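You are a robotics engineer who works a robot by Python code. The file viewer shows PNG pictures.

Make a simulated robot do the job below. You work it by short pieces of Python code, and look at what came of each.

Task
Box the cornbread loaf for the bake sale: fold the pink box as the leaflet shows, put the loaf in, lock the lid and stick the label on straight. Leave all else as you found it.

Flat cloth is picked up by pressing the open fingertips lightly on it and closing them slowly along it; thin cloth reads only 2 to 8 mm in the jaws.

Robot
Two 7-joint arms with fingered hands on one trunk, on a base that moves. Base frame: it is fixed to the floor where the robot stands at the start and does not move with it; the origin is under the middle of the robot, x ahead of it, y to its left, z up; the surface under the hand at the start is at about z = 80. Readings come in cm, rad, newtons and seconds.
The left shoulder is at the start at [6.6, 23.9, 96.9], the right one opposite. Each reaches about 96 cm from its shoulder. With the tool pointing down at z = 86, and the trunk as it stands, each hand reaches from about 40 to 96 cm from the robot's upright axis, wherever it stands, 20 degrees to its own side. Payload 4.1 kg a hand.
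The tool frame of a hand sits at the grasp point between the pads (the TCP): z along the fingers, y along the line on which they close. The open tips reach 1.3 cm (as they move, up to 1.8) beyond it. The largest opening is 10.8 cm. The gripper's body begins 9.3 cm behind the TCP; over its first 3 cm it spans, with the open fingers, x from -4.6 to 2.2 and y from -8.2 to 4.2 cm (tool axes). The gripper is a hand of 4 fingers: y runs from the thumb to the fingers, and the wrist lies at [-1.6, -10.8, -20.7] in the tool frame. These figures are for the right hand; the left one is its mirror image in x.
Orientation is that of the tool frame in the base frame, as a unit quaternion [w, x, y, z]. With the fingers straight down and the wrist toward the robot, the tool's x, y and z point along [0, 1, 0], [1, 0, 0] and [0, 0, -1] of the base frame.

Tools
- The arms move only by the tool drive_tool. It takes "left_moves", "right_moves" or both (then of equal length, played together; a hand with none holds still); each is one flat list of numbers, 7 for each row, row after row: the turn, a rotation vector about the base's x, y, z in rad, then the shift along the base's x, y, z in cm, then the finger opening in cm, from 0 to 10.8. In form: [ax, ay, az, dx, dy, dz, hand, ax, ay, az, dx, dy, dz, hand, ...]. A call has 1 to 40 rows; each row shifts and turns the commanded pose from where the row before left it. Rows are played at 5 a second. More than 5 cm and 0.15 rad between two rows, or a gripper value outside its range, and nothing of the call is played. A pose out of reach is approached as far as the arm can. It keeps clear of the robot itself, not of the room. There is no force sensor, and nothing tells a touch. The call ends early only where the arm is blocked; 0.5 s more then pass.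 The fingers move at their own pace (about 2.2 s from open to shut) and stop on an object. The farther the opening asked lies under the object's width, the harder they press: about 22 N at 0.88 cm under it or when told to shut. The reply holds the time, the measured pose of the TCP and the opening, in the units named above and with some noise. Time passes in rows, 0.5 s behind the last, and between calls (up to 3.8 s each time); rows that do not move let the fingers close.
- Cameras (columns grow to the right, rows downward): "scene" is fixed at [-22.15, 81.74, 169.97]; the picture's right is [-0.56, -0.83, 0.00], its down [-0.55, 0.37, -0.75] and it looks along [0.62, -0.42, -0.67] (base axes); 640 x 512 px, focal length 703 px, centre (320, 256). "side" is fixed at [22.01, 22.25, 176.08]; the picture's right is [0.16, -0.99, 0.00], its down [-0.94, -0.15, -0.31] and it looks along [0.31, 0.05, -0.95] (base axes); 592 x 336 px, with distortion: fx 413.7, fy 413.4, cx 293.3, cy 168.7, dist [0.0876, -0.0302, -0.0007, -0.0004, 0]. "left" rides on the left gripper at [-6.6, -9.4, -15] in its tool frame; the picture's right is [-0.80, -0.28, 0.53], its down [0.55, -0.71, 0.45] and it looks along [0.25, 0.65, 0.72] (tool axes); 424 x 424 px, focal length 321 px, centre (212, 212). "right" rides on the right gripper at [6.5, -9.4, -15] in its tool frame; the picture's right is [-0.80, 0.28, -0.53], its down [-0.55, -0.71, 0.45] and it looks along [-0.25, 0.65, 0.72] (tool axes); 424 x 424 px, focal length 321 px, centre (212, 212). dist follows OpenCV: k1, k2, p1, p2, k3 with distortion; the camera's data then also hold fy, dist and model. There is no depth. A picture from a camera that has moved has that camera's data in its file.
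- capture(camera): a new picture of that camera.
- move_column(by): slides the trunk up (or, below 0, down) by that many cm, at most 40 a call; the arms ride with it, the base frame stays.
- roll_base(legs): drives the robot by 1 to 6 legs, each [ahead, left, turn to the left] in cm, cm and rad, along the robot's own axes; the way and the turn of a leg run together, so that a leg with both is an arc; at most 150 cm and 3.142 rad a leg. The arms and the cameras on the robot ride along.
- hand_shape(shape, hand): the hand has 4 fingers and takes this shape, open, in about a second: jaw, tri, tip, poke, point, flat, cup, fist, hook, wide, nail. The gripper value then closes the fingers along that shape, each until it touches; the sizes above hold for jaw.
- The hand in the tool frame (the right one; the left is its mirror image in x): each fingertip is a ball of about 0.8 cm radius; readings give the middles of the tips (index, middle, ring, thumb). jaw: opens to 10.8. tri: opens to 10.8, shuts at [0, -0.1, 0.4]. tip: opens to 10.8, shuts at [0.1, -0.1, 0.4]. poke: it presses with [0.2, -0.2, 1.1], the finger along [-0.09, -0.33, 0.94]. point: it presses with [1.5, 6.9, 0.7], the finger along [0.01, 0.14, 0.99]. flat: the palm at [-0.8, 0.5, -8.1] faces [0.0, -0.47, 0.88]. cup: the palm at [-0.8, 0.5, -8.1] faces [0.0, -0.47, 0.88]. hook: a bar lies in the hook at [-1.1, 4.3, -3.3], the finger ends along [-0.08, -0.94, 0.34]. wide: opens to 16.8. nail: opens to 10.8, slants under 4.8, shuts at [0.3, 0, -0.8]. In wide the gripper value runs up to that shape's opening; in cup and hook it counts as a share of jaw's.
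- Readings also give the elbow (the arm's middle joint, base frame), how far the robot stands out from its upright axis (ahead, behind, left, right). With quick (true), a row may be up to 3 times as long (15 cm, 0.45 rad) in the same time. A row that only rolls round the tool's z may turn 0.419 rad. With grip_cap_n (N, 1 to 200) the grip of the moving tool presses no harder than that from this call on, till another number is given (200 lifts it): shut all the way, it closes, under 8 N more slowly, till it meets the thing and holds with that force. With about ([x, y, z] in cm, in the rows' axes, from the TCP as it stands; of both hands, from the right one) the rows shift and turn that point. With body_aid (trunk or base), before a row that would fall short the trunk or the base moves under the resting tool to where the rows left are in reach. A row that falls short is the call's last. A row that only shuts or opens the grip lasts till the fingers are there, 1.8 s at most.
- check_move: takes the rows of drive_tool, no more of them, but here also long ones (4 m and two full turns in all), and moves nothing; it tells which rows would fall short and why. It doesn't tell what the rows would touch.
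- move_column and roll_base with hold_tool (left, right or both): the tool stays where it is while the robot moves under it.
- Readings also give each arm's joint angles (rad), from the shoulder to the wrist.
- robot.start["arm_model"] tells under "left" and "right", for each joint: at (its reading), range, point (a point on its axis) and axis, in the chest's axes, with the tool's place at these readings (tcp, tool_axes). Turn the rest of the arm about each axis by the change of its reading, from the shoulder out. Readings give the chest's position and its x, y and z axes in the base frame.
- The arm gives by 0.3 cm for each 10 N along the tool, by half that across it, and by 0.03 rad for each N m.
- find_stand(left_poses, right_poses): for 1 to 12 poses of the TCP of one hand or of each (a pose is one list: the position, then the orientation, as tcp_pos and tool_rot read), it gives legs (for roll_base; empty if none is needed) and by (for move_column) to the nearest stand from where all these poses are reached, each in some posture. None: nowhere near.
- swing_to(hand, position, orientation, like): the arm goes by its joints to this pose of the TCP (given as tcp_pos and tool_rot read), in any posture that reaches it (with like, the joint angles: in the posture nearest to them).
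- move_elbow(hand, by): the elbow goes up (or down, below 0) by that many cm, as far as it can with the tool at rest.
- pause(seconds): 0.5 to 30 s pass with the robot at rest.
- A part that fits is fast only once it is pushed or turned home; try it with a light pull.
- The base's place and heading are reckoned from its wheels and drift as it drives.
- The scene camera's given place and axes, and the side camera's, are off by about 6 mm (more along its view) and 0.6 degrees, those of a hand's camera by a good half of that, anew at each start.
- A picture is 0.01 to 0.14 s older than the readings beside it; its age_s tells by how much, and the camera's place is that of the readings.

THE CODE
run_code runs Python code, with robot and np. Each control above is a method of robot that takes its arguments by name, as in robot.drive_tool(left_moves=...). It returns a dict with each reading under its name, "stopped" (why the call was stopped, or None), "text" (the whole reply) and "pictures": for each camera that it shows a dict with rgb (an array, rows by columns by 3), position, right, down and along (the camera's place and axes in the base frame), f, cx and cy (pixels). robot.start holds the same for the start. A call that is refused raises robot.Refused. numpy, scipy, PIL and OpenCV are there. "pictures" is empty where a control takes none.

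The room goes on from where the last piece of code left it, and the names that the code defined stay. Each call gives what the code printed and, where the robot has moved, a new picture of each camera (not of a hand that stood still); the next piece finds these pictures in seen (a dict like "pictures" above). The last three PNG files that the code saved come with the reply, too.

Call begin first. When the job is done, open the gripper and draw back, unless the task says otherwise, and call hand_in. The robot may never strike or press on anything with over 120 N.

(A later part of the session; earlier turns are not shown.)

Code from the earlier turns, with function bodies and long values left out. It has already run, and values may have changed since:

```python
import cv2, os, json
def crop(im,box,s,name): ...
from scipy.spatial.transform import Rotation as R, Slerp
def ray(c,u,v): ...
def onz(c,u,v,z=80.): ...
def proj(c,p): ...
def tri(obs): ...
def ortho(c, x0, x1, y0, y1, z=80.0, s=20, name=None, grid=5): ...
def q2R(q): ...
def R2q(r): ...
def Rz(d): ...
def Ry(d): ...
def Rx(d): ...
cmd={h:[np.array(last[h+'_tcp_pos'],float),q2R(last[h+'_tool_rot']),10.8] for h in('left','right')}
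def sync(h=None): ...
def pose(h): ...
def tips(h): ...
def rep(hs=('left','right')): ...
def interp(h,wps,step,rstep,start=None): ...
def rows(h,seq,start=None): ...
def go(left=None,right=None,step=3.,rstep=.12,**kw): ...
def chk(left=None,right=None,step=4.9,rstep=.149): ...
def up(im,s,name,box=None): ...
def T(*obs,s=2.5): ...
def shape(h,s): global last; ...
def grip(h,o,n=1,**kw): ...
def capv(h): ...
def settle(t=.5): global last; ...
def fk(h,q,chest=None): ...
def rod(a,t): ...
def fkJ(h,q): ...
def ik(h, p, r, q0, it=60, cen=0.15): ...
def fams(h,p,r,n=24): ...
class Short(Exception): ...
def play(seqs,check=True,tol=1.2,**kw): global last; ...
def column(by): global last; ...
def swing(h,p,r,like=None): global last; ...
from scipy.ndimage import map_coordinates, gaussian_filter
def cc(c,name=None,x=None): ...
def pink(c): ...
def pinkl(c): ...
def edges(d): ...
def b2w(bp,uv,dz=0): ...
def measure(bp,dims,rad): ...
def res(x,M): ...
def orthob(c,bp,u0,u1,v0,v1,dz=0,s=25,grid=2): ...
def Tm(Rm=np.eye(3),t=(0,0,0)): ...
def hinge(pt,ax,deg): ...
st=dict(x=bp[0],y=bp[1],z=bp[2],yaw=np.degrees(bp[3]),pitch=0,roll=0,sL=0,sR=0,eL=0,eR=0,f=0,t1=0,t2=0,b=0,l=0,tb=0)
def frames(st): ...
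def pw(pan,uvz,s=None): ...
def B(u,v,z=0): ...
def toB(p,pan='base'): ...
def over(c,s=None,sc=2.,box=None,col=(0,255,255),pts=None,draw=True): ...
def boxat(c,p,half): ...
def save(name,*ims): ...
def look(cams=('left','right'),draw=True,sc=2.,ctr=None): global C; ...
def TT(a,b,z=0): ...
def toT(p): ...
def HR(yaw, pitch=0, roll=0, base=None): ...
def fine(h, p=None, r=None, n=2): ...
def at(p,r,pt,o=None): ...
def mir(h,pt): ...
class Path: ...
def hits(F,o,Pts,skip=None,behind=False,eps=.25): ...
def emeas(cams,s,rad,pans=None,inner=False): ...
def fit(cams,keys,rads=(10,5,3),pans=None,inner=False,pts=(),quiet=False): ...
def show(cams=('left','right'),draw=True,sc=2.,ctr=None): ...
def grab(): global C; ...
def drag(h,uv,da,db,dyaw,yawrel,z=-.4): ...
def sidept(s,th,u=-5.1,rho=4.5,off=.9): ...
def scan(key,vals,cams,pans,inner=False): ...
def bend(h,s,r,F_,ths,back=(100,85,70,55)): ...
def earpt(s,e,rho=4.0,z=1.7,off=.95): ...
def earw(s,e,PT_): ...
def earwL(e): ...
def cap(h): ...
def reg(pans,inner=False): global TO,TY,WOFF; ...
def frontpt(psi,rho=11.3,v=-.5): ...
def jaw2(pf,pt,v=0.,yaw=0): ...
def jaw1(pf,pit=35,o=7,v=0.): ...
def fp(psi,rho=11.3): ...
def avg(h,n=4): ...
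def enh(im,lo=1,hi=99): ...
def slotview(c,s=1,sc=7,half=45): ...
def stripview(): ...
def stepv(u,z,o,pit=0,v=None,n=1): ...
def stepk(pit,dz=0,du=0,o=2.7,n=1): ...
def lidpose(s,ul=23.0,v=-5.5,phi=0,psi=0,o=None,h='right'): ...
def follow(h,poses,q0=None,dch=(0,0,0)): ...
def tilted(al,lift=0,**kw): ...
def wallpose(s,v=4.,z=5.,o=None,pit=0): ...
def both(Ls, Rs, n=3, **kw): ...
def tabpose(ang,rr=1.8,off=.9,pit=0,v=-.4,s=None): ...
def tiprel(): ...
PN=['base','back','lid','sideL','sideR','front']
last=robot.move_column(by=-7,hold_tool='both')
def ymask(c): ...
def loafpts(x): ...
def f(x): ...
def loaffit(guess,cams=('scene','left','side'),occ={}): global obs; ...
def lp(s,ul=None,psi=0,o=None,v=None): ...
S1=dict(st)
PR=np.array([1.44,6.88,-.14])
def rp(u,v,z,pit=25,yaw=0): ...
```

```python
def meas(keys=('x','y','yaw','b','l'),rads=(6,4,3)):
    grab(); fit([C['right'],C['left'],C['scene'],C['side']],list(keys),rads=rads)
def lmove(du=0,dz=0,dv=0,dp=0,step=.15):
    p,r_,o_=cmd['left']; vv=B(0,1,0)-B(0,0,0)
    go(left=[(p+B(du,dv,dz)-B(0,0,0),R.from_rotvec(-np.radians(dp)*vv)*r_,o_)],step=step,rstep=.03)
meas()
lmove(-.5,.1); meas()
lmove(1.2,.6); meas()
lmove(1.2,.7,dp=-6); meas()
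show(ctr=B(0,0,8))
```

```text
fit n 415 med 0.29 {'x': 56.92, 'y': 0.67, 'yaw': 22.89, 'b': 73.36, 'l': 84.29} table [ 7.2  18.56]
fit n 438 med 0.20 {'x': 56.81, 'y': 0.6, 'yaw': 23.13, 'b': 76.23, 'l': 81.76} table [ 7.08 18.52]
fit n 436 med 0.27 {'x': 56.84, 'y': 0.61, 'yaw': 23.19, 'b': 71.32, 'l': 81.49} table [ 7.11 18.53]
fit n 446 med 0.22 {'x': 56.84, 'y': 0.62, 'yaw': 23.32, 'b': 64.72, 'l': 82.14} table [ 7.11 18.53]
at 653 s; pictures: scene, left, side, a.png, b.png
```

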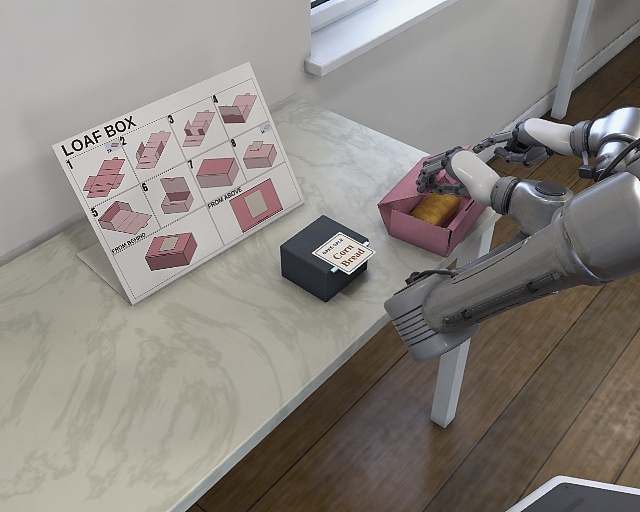

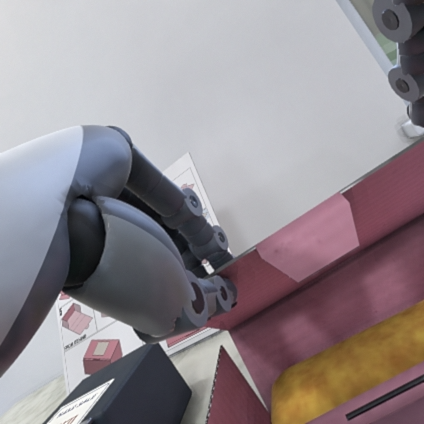

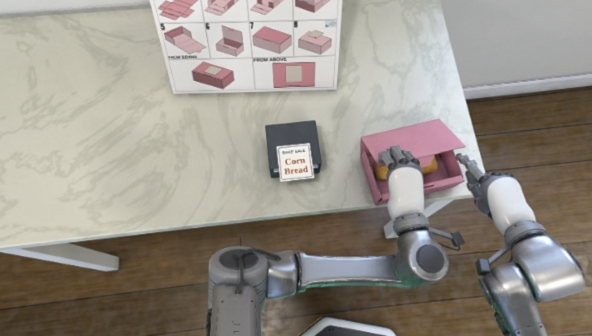

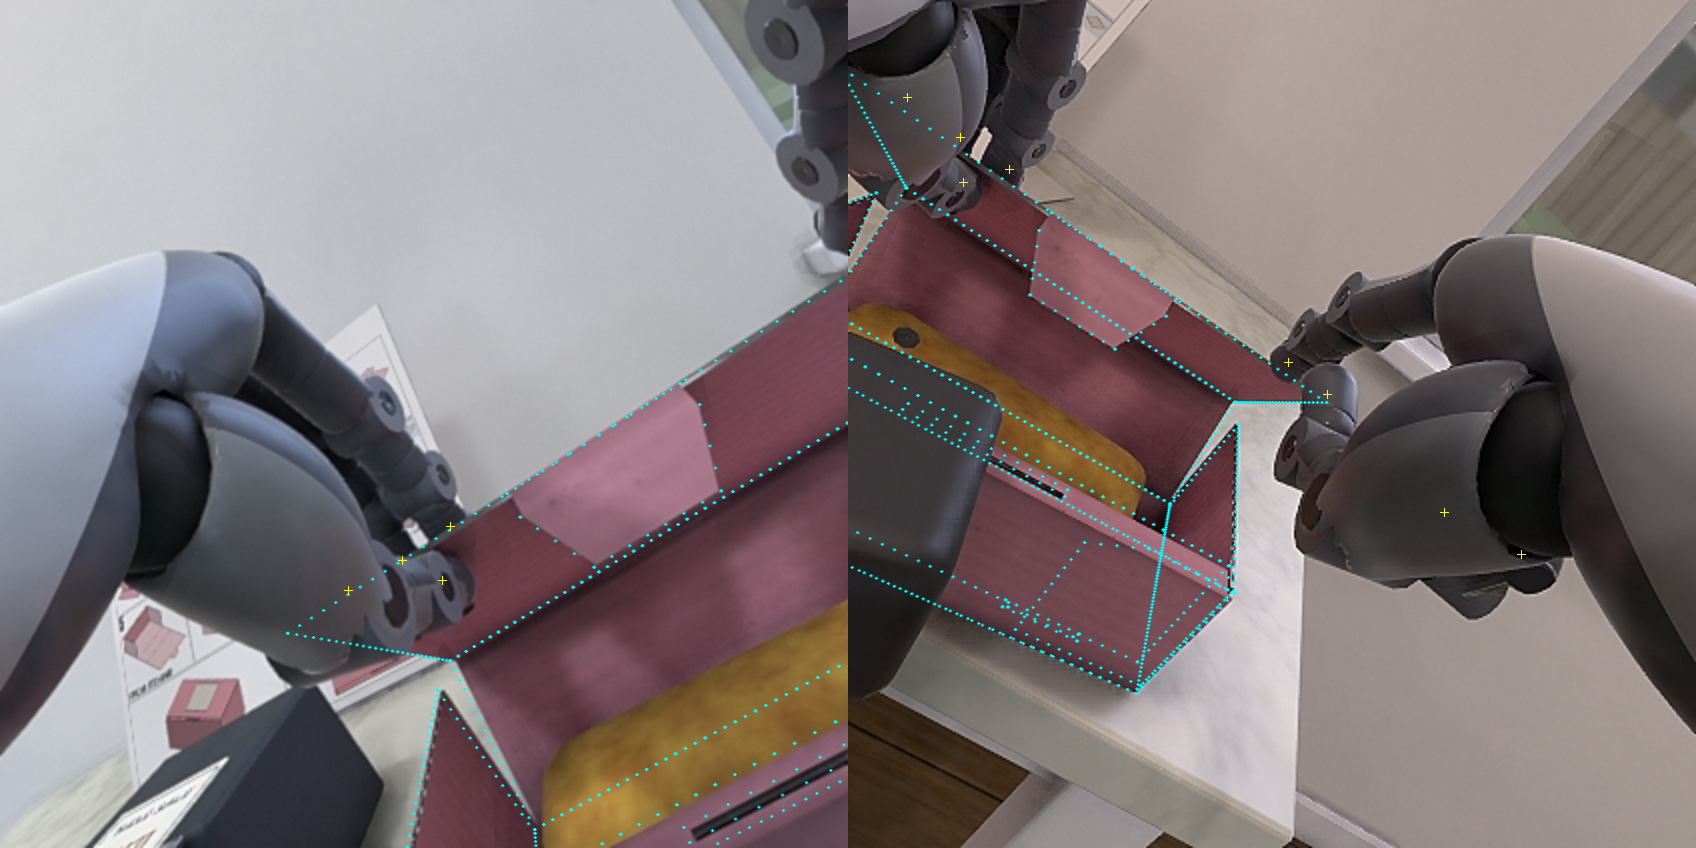

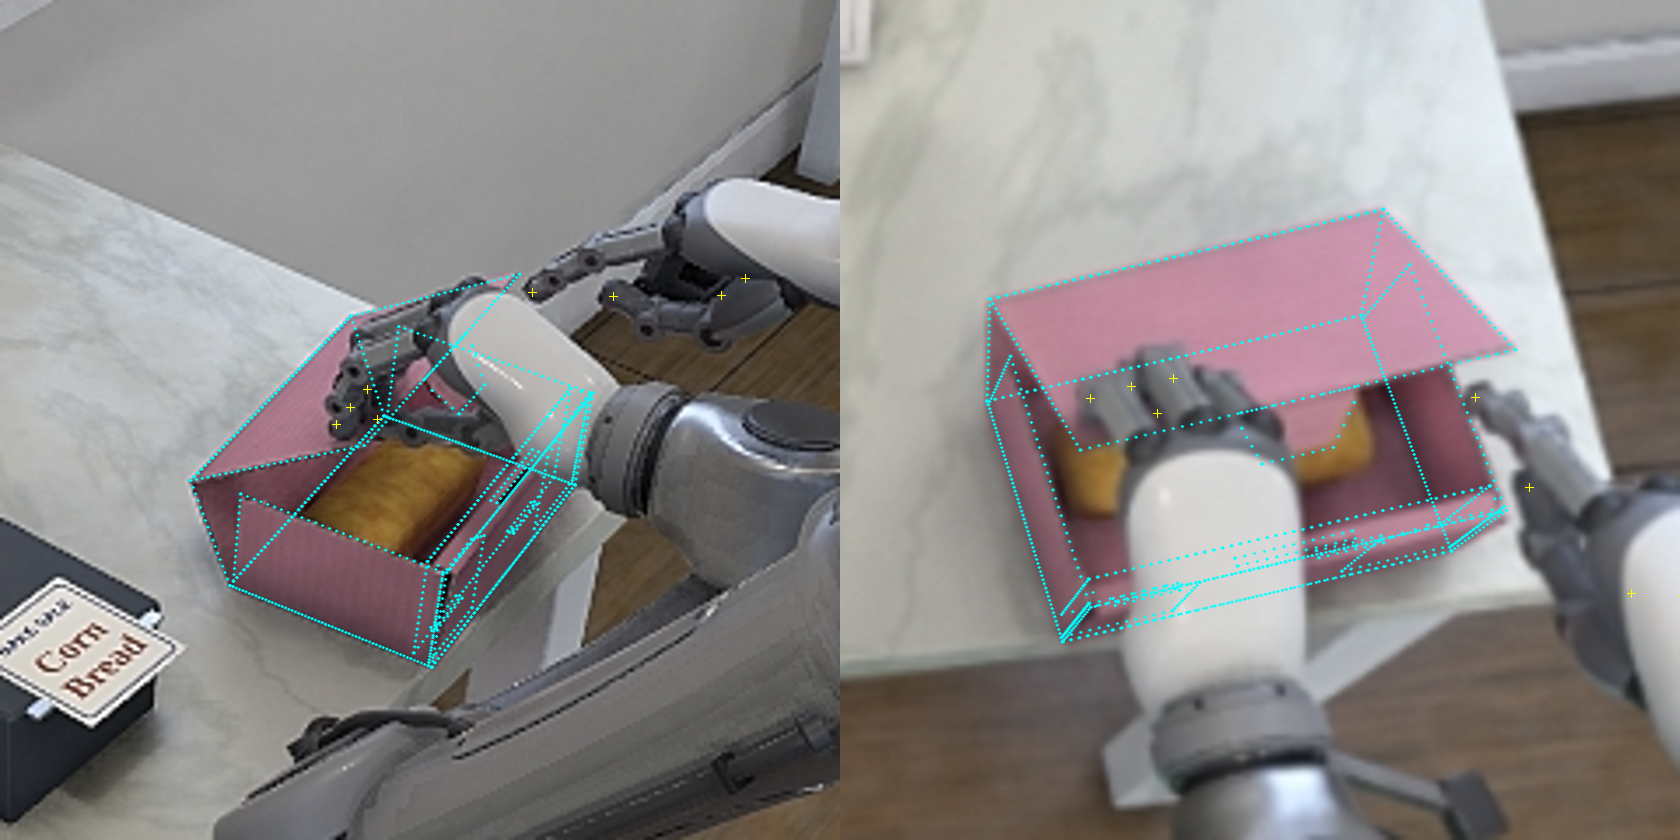

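```python
def campos(h,w=None):
    p,r_=pose(h) if w is None else w[:2]; return p+r_.apply([6.5 if h=='right' else -6.6,-9.4,-15])
print(toB(campos('left')),toB(campos('right')),np.linalg.norm(campos('left')-campos('right')))
wl=lp(dict(S1,b=82,l=76),psi=15); print(toB(campos('left',wl)),np.linalg.norm(campos('left',wl)-campos('right')))
print(toB(tips('left')),toB(tips('right')))
save('a.png',over(C['scene'],sc=4,box=(400,90,640,310),draw=False),over(C['side'],sc=4,box=(360,120,592,336),draw=False))
```

```text
[-16.91   0.75  15.59] [-23.25   0.19  20.47] 8.021028738715694
[-19.1    0.76  12.47] 9.032732170531194
[[ 1.54  4.68 12.36]
 [ 1.62  6.51 12.28]
 [ 1.5   8.39 12.4 ]
 [ 0.44  5.51 11.39]] [[ -2.64  -6.7   13.76]
 [-12.38  -8.39  16.16]
 [-13.02 -10.02  16.57]
 [ -7.16  -6.71  15.1 ]]
at 653 s; pictures: a.png
```

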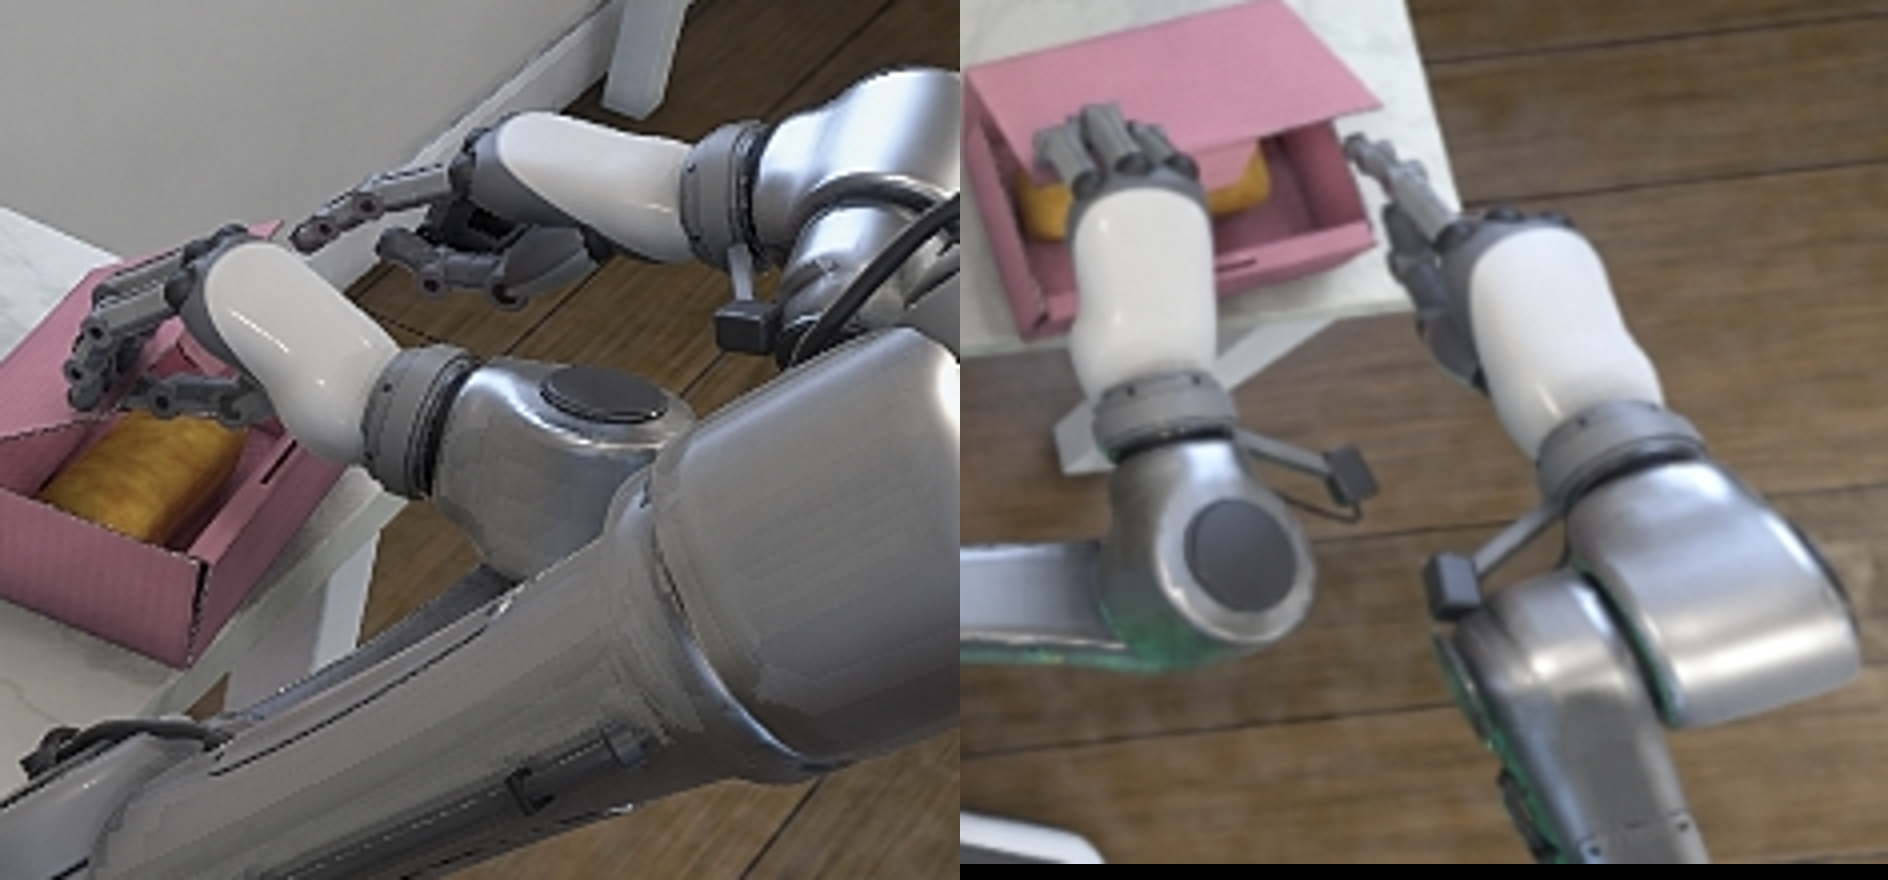

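```python
def relgrip():
    p,r_,_=cmd['left']; return np.linalg.inv(frames(st)['lid'])@Tm(r_.as_matrix(),p)
GR=relgrip(); print(GR[:3,3])
def lidto(b_,l_,step=.25,s=None):
    T_=frames(dict(s or st,b=b_,l=l_))['lid']@GR
    go(left=[(T_[:3,3],R.from_matrix(T_[:3,:3]),0)],step=step,rstep=.025)
S2=dict(st)
for b_,l_ in [(72,82),(77,81),(81,79),(85,77)]:
    lidto(b_,l_,s=S2); st.update(b=b_,l=l_); meas()
    if np.hypot(st['x']-S2['x'],st['y']-S2['y'])>.4: print('creep'); break
show(ctr=B(0,0,8))
```

```text
[23.41  5.63 -0.65]
fit n 433 med 0.23 {'x': 56.85, 'y': 0.58, 'yaw': 23.47, 'b': 72.69, 'l': 81.03} table [ 7.11 18.49]
fit n 424 med 0.16 {'x': 56.76, 'y': 0.65, 'yaw': 23.5, 'b': 76.54, 'l': 80.76} table [ 7.05 18.58]
fit n 423 med 0.25 {'x': 56.73, 'y': 0.63, 'yaw': 23.79, 'b': 80.33, 'l': 79.69} table [ 7.01 18.57]
fit n 416 med 0.20 {'x': 56.68, 'y': 0.65, 'yaw': 23.49, 'b': 85.4, 'l': 75.77} table [ 6.97 18.6 ]
at 659 s; pictures: scene, left, side, a.png, b.png
```

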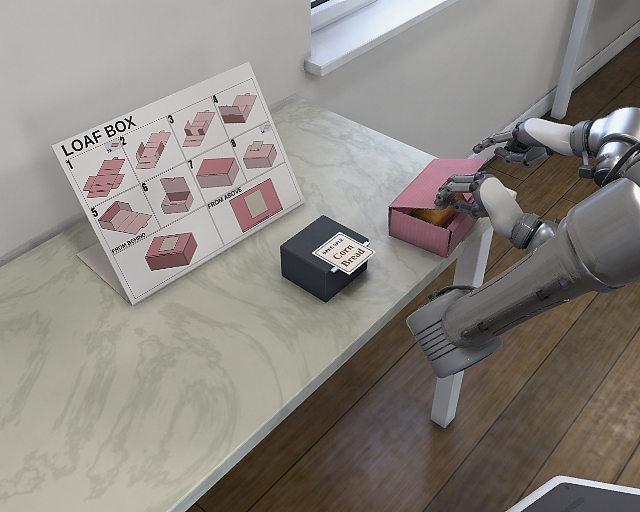

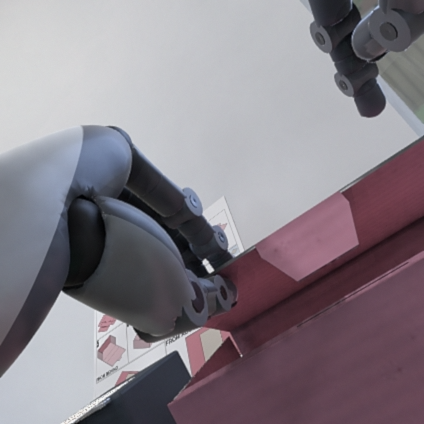

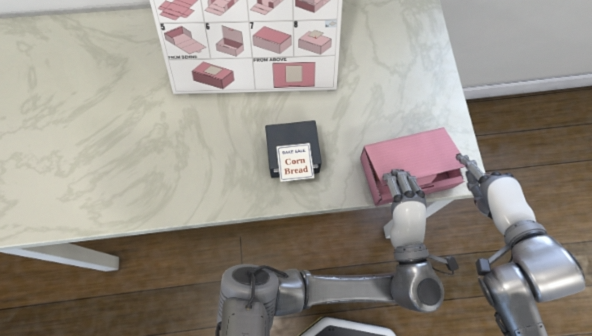

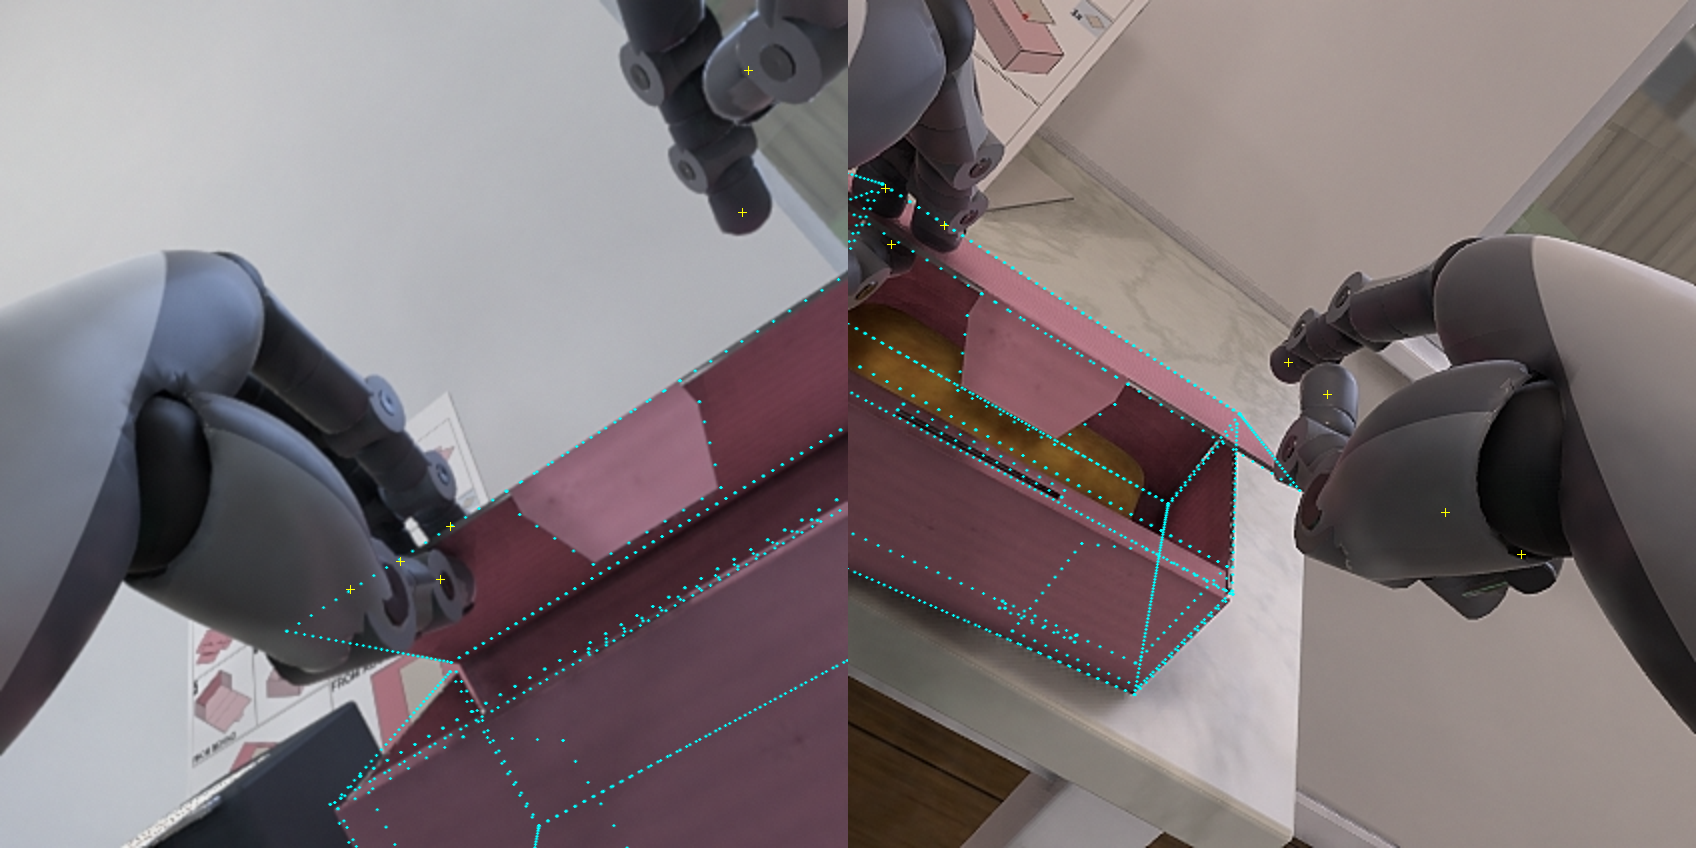

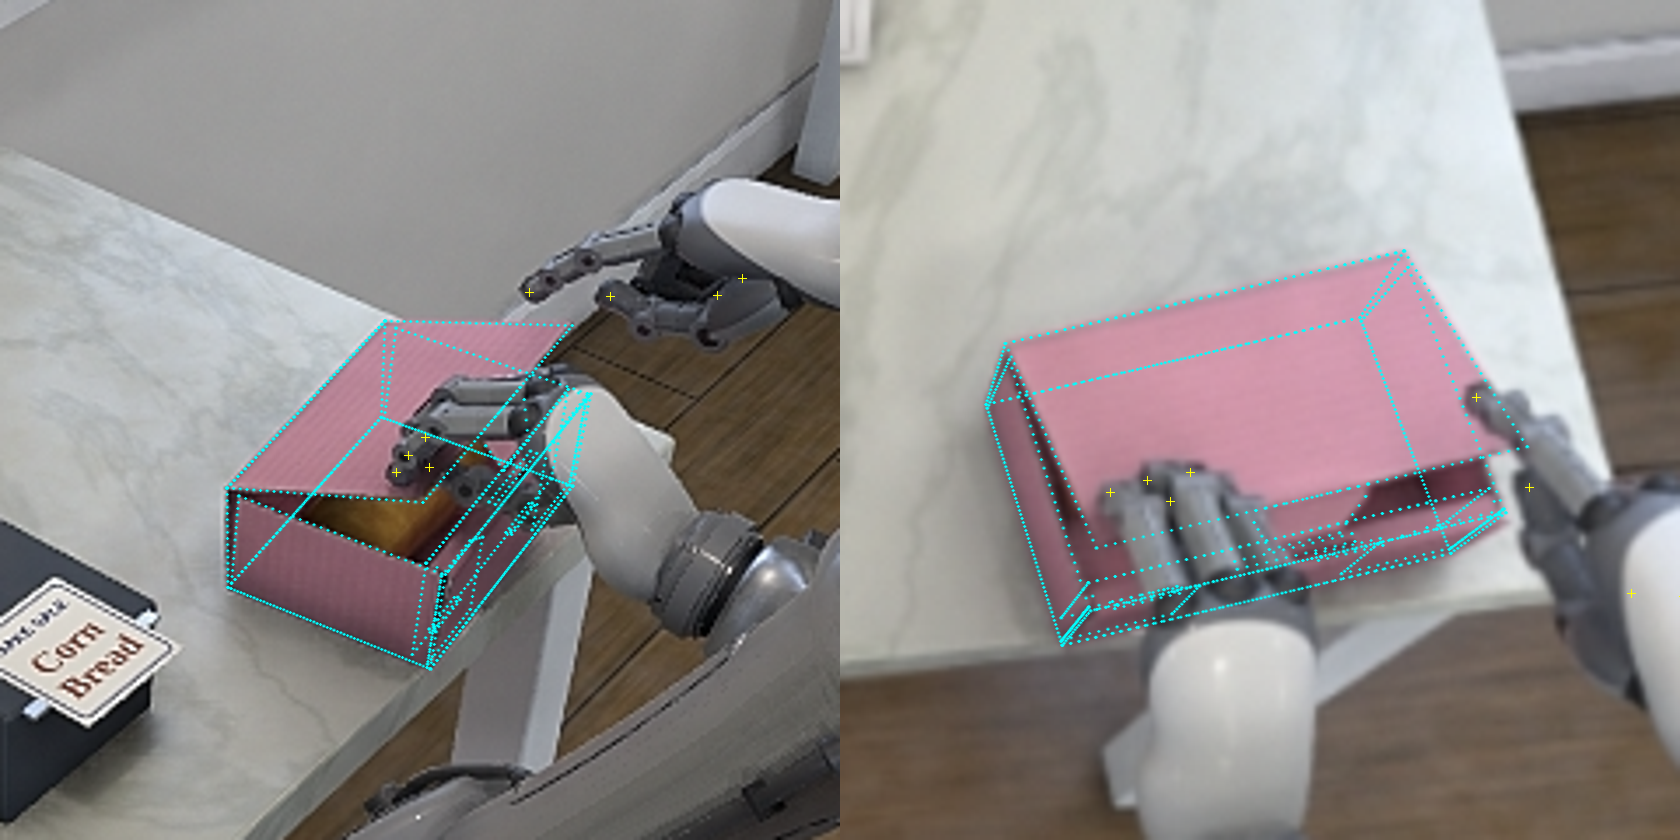

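```python
go(right=[rp(-2.5,-5.5,13.2,6,5)],step=1.5,rstep=.08)
print(toB(pw('tab',(27.7,0))))
lidto(85.5,80,s=S2); st.update(b=85.5,l=79); meas(('x','y','yaw','b','l','tb'))
print(toB(pw('tab',(27.7,0))),toB(tips('left')))
def tabview(draw=False):
    cr=avg('right'); cl=avg('left')
    return [over(cr,sc=7,box=boxat(cr,B(-5.7,0,7.2),62),draw=draw),over(cl,sc=6,box=boxat(cl,B(-5.7,0,7.2),72),draw=draw)]
save('a.png',*tabview()); save('b.png',*tabview(True)); rep()
```

```text
[-5.6  -0.    8.28]
fit n 457 med 0.35 {'x': 56.84, 'y': 0.61, 'yaw': 23.75, 'b': 85.38, 'l': 79.5, 'tb': 82.0} table [ 7.11 18.52]
[-5.67 -0.    7.47] [[-2.53  4.78 10.11]
 [-2.38  6.57 10.09]
 [-2.55  8.37 10.15]
 [-3.19  5.68  8.8 ]]
left pos [51.86  4.62 90.1 ] err [-0.05 -0.02 -0.1 ] rerr [ 0.08  0.01 -0.27] open 0.02 j [ 0.52  0.29 -1.44  1.39 -1.17 -1.74  1.9 ]
right pos [51.14 -9.88 92.51] err [-0.13  0.03 -0.  ] rerr [-0.1  -0.38  0.2 ] open 0.0 j [ 0.29  0.31 -0.52  2.11  0.27 -1.42  0.27]
at 661 s; pictures: scene, right, left, side, a.png, b.png
```

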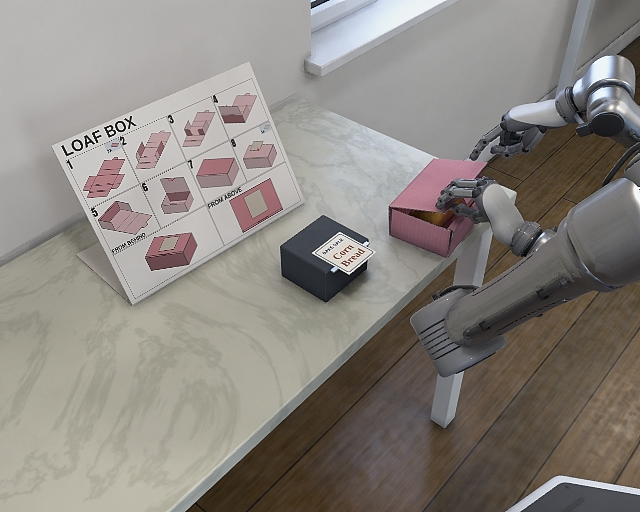

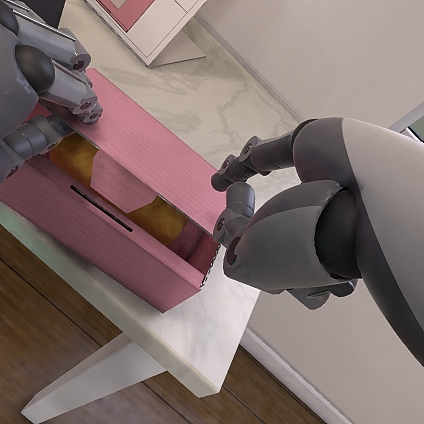

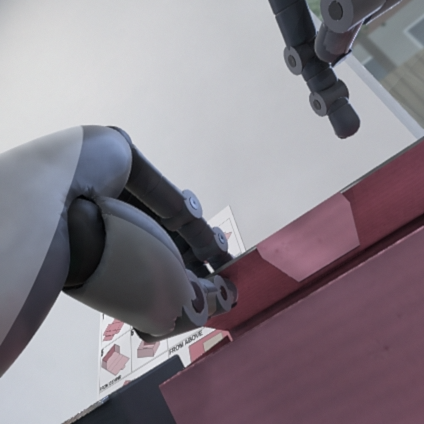

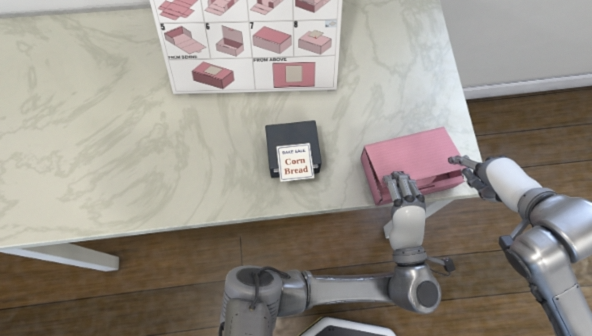

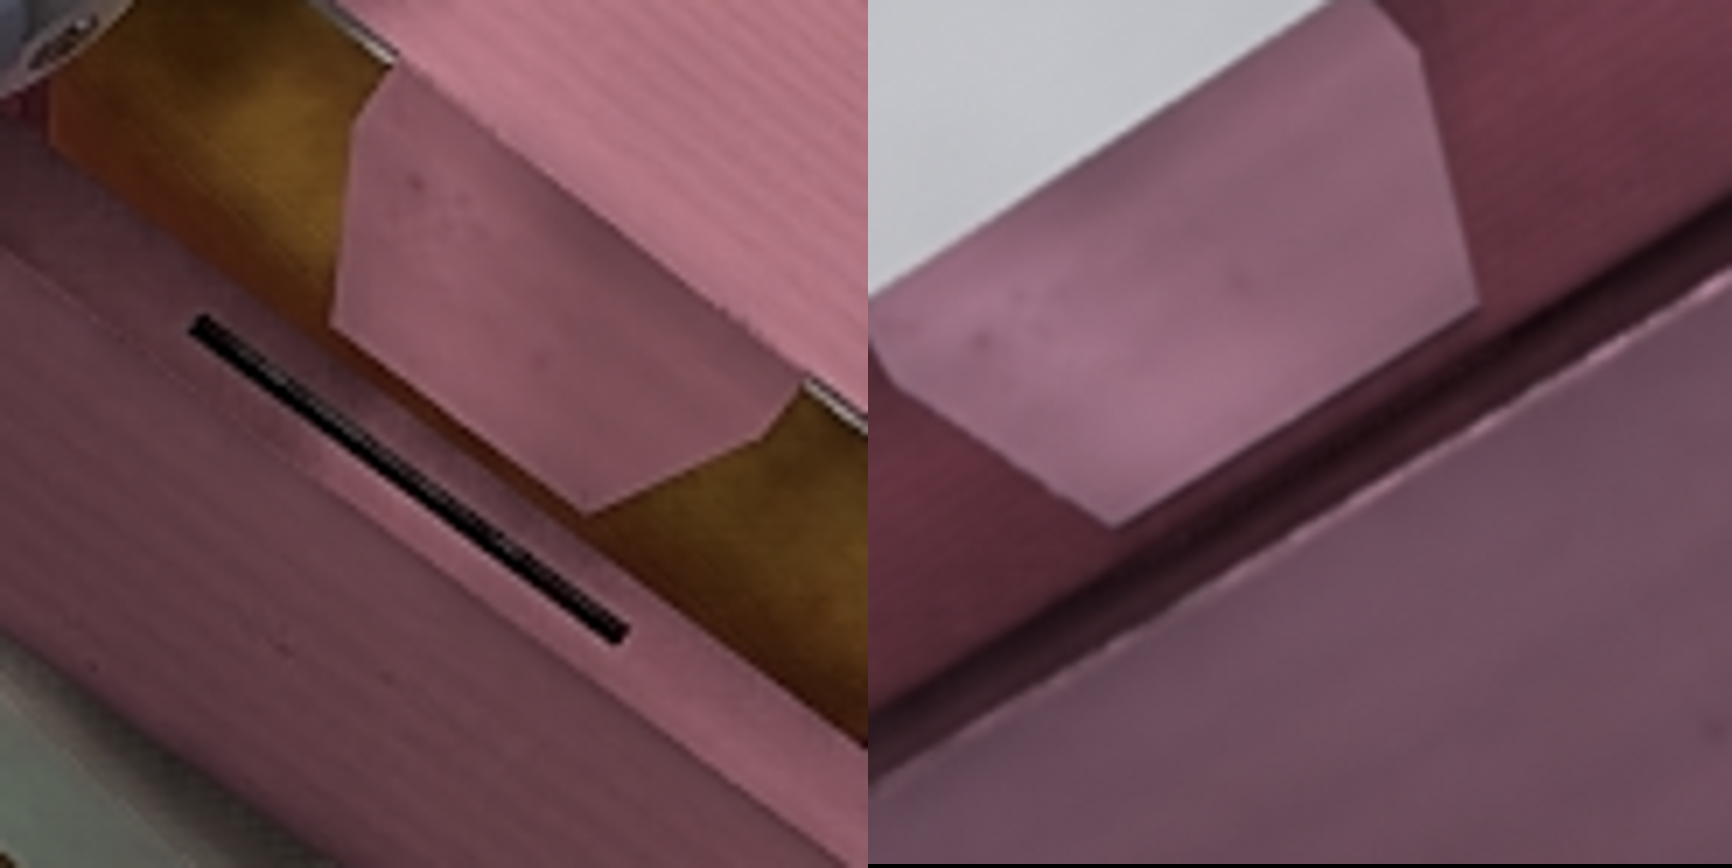

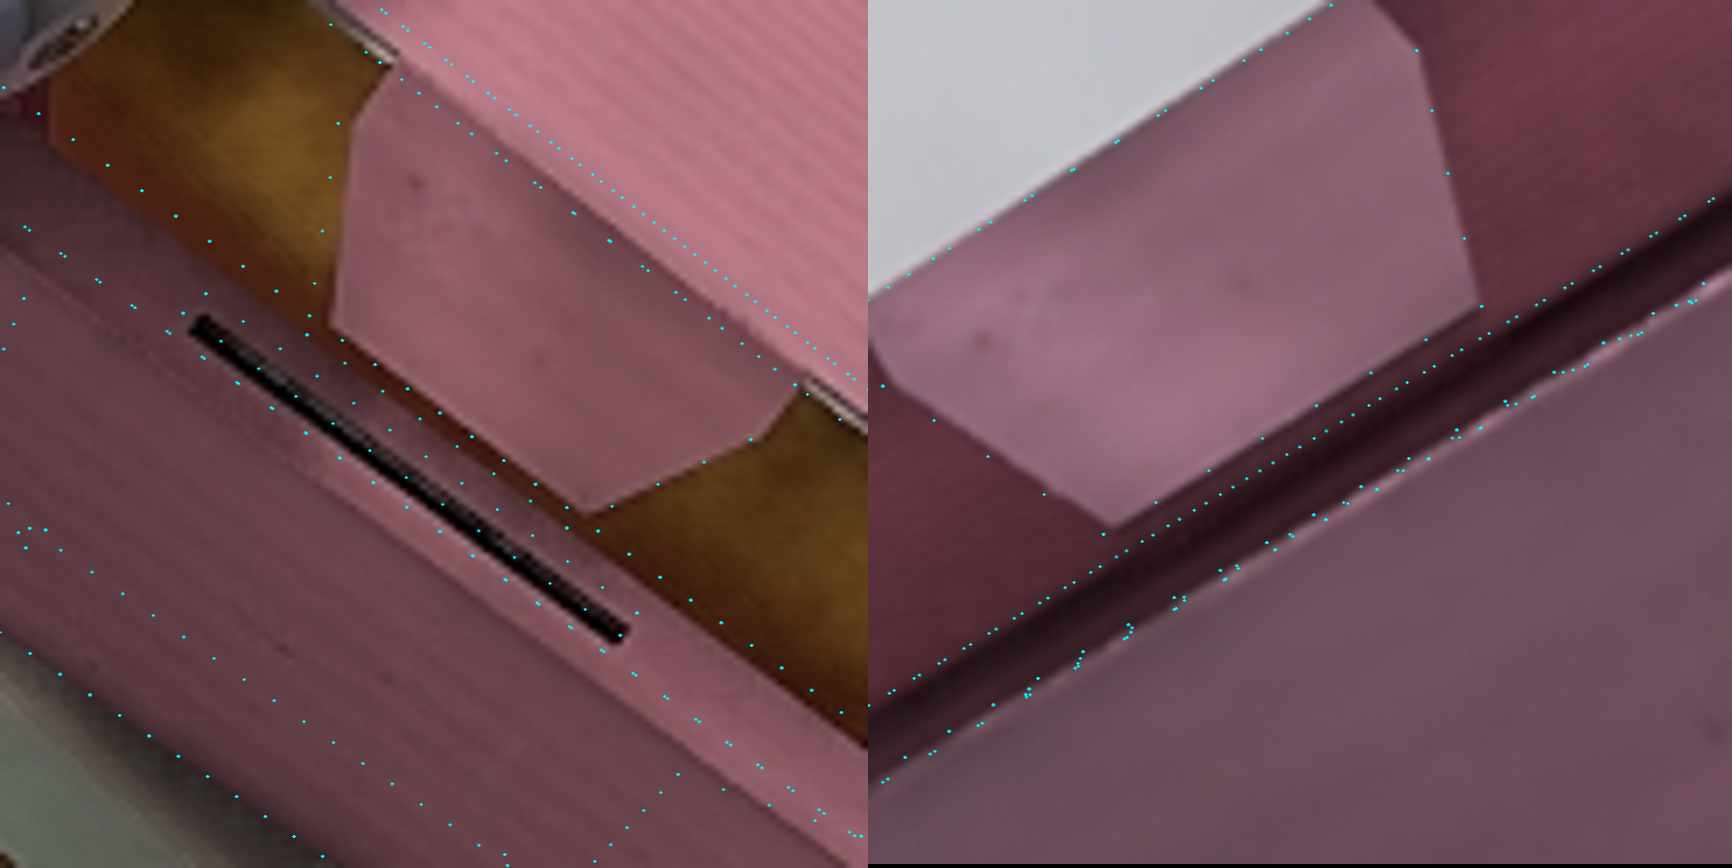

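```python
def prof(c,fn,ts,vs=np.linspace(-1.1,1.1,12)):
    g=c['rgb'].astype(float); out=[]
    P_=np.array([fn(t_,v_) for t_ in ts for v_ in vs]); q=proj(c,P_)-.5
    return np.stack([map_coordinates(g[...,k],[q[:,1],q[:,0]],order=1) for k in range(3)],-1).reshape(len(ts),len(vs),3).mean(1)
def rect(c,fn,ts,vs,sc=1):
    F=frames(st)['base']; T_,V_=np.meshgrid(ts,vs,indexing='ij'); L=np.stack(fn(T_,V_),-1).reshape(-1,3); q=proj(c,L@F[:3,:3].T+F[:3,3])-.5
    return cv2.remap(c['rgb'],q[:,0].reshape(T_.shape).astype(np.float32),q[:,1].reshape(T_.shape).astype(np.float32),cv2.INTER_CUBIC)
def gapview():
    cr=avg('right',5); cl=avg('left',5); vs=np.arange(4,-4,-.01)
    us=np.arange(-2.5,-7.5,-.01); zs_=np.arange(10.5,5.5,-.01)
    a=rect(cr,lambda T,V:(T,V,T*0+6.8),us,vs); b_=rect(cl,lambda T,V:(T*0-5.9,V,T),zs_,vs)
    for im,ts,nm in((a,us,'u'),(b_,zs_,'z')):
        pr=gaussian_filter(im[:,290:510].astype(float).mean(1),(2,0)); d=np.linalg.norm(np.gradient(pr,axis=0),axis=1)
        pk=[i for i in range(5,len(d)-5) if d[i]==d[i-5:i+6].max() and d[i]>.7]; print(nm,[(round(float(ts[i]),2),round(float(np.gradient(pr.sum(1))[i]),1)) for i in pk])
        for t_ in np.arange(np.ceil(ts.min()*2)/2,ts.max(),.5):
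            y=int(np.argmin(abs(ts-t_))); cv2.line(im,(0,y),(25,y),(255,255,0),1); cv2.putText(im,'%.1f'%t_,(28,y+4),0,.45,(255,255,0),1)
    cp=toB(cr['position']); print('tan el',(cp[2]-6.8)/(-5.9-cp[0]),'left cam',toB(cl['position']))
    return a,b_
g0=gapview()
lmove(-.35,-.45,dp=1); g1=gapview()
save('a.png',np.vstack([np.hstack(g0),np.hstack(g1)]))
```

```text
u [(-4.88, 3.6), (-5.01, -23.0), (-5.31, 7.1), (-5.53, 1.4), (-5.74, 4.1), (-5.85, -15.3), (-6.02, -14.8), (-6.18, 33.8), (-6.3, -6.5), (-6.44, -1.5), (-6.68, -7.7), (-6.81, 2.3)]
z [(9.77, -35.7), (9.32, 1.6), (7.61, -1.3), (7.34, -30.1), (7.13, -6.7), (6.88, 4.6), (6.67, 29.0), (6.58, -10.2)]
tan el 1.2912711909315107 left cam [-21.03   0.84   7.53]
u [(-5.39, 2.1), (-5.52, -13.3), (-5.64, 3.3), (-5.86, -11.9), (-6.03, -16.9), (-6.18, 35.2), (-6.31, -6.7), (-6.46, -1.4), (-6.69, -8.3), (-6.82, 2.5)]
z [(9.33, -34.3), (8.88, 1.4), (7.16, -2.4), (6.83, -28.5), (6.66, 29.6)]
tan el 1.2912720125812878 left cam [-21.26   0.86   6.77]
at 663 s; pictures: scene, left, side, a.png
```

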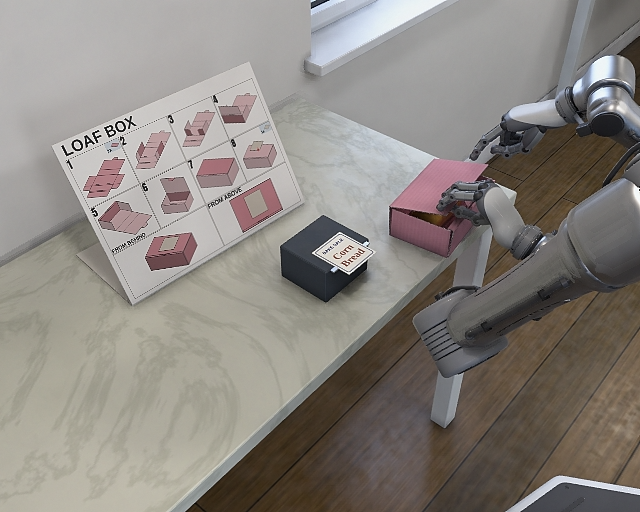

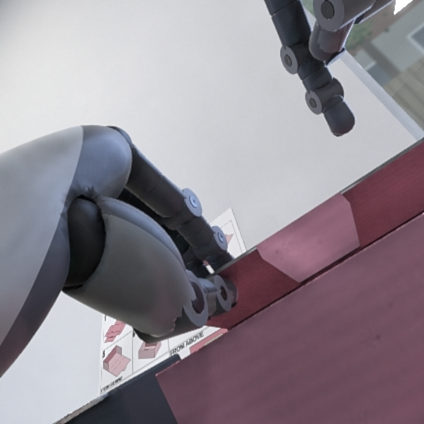

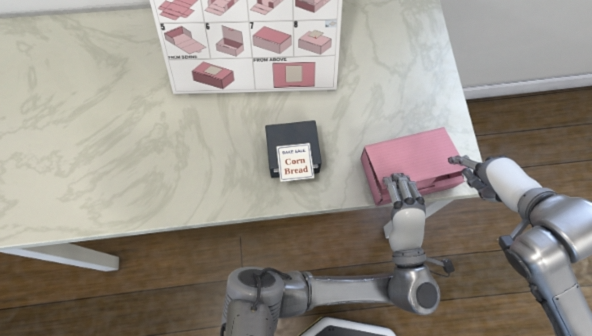

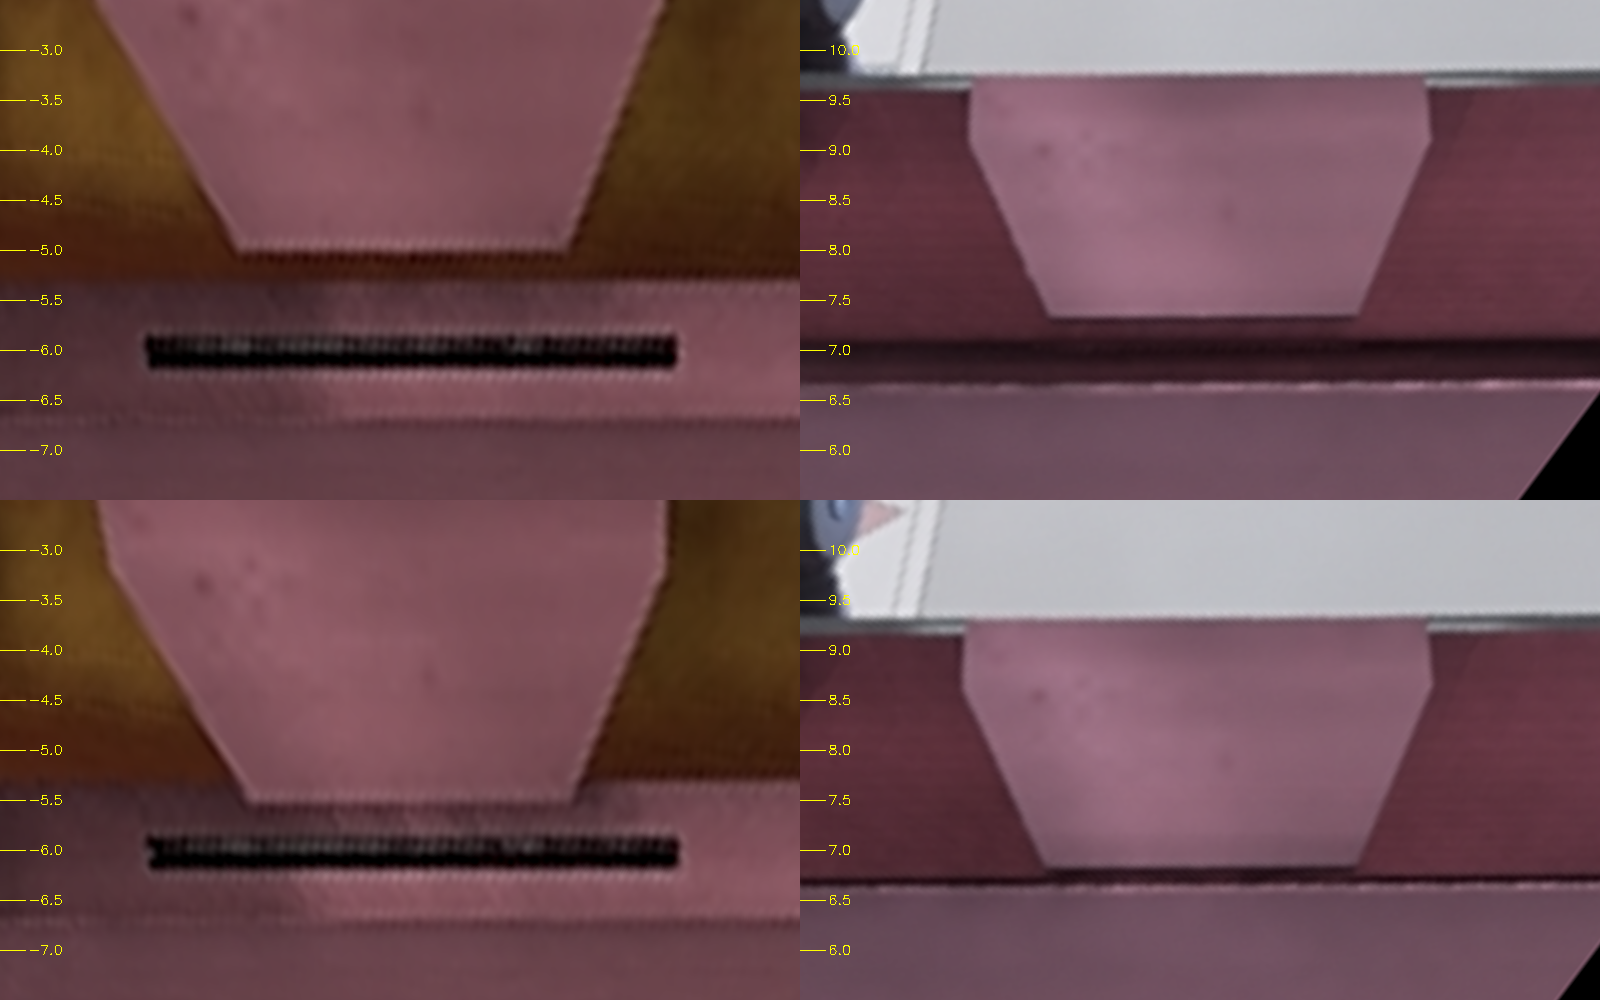

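```python
lmove(-.42,0); g0=gapview(); meas(); rep(['left'])
save('a.png',np.hstack(g0))
```

```text
u [(-2.65, -13.4), (-2.8, 2.3), (-5.94, 5.3), (-6.06, -34.6), (-6.19, 31.3), (-6.31, -5.4), (-6.47, -1.2), (-6.72, -2.9), (-6.83, 1.9)]
z [(9.33, -32.6), (8.85, 1.4), (7.03, -1.7), (6.73, -30.7), (6.52, 27.2)]
tan el 1.2908042906326282 left cam [-21.87   0.97   6.76]
fit n 454 med 0.42 {'x': 56.87, 'y': 0.55, 'yaw': 23.97, 'b': 91.02, 'l': 76.68} table [ 7.12 18.45]
left pos [51.13  4.23 89.83] err [-0.08 -0.1   0.08] rerr [-0.01 -0.16 -0.49] open 0.05 j [ 0.48  0.27 -1.4   1.37 -1.24 -1.71  1.9 ]
at 664 s; pictures: scene, left, side, a.png
```

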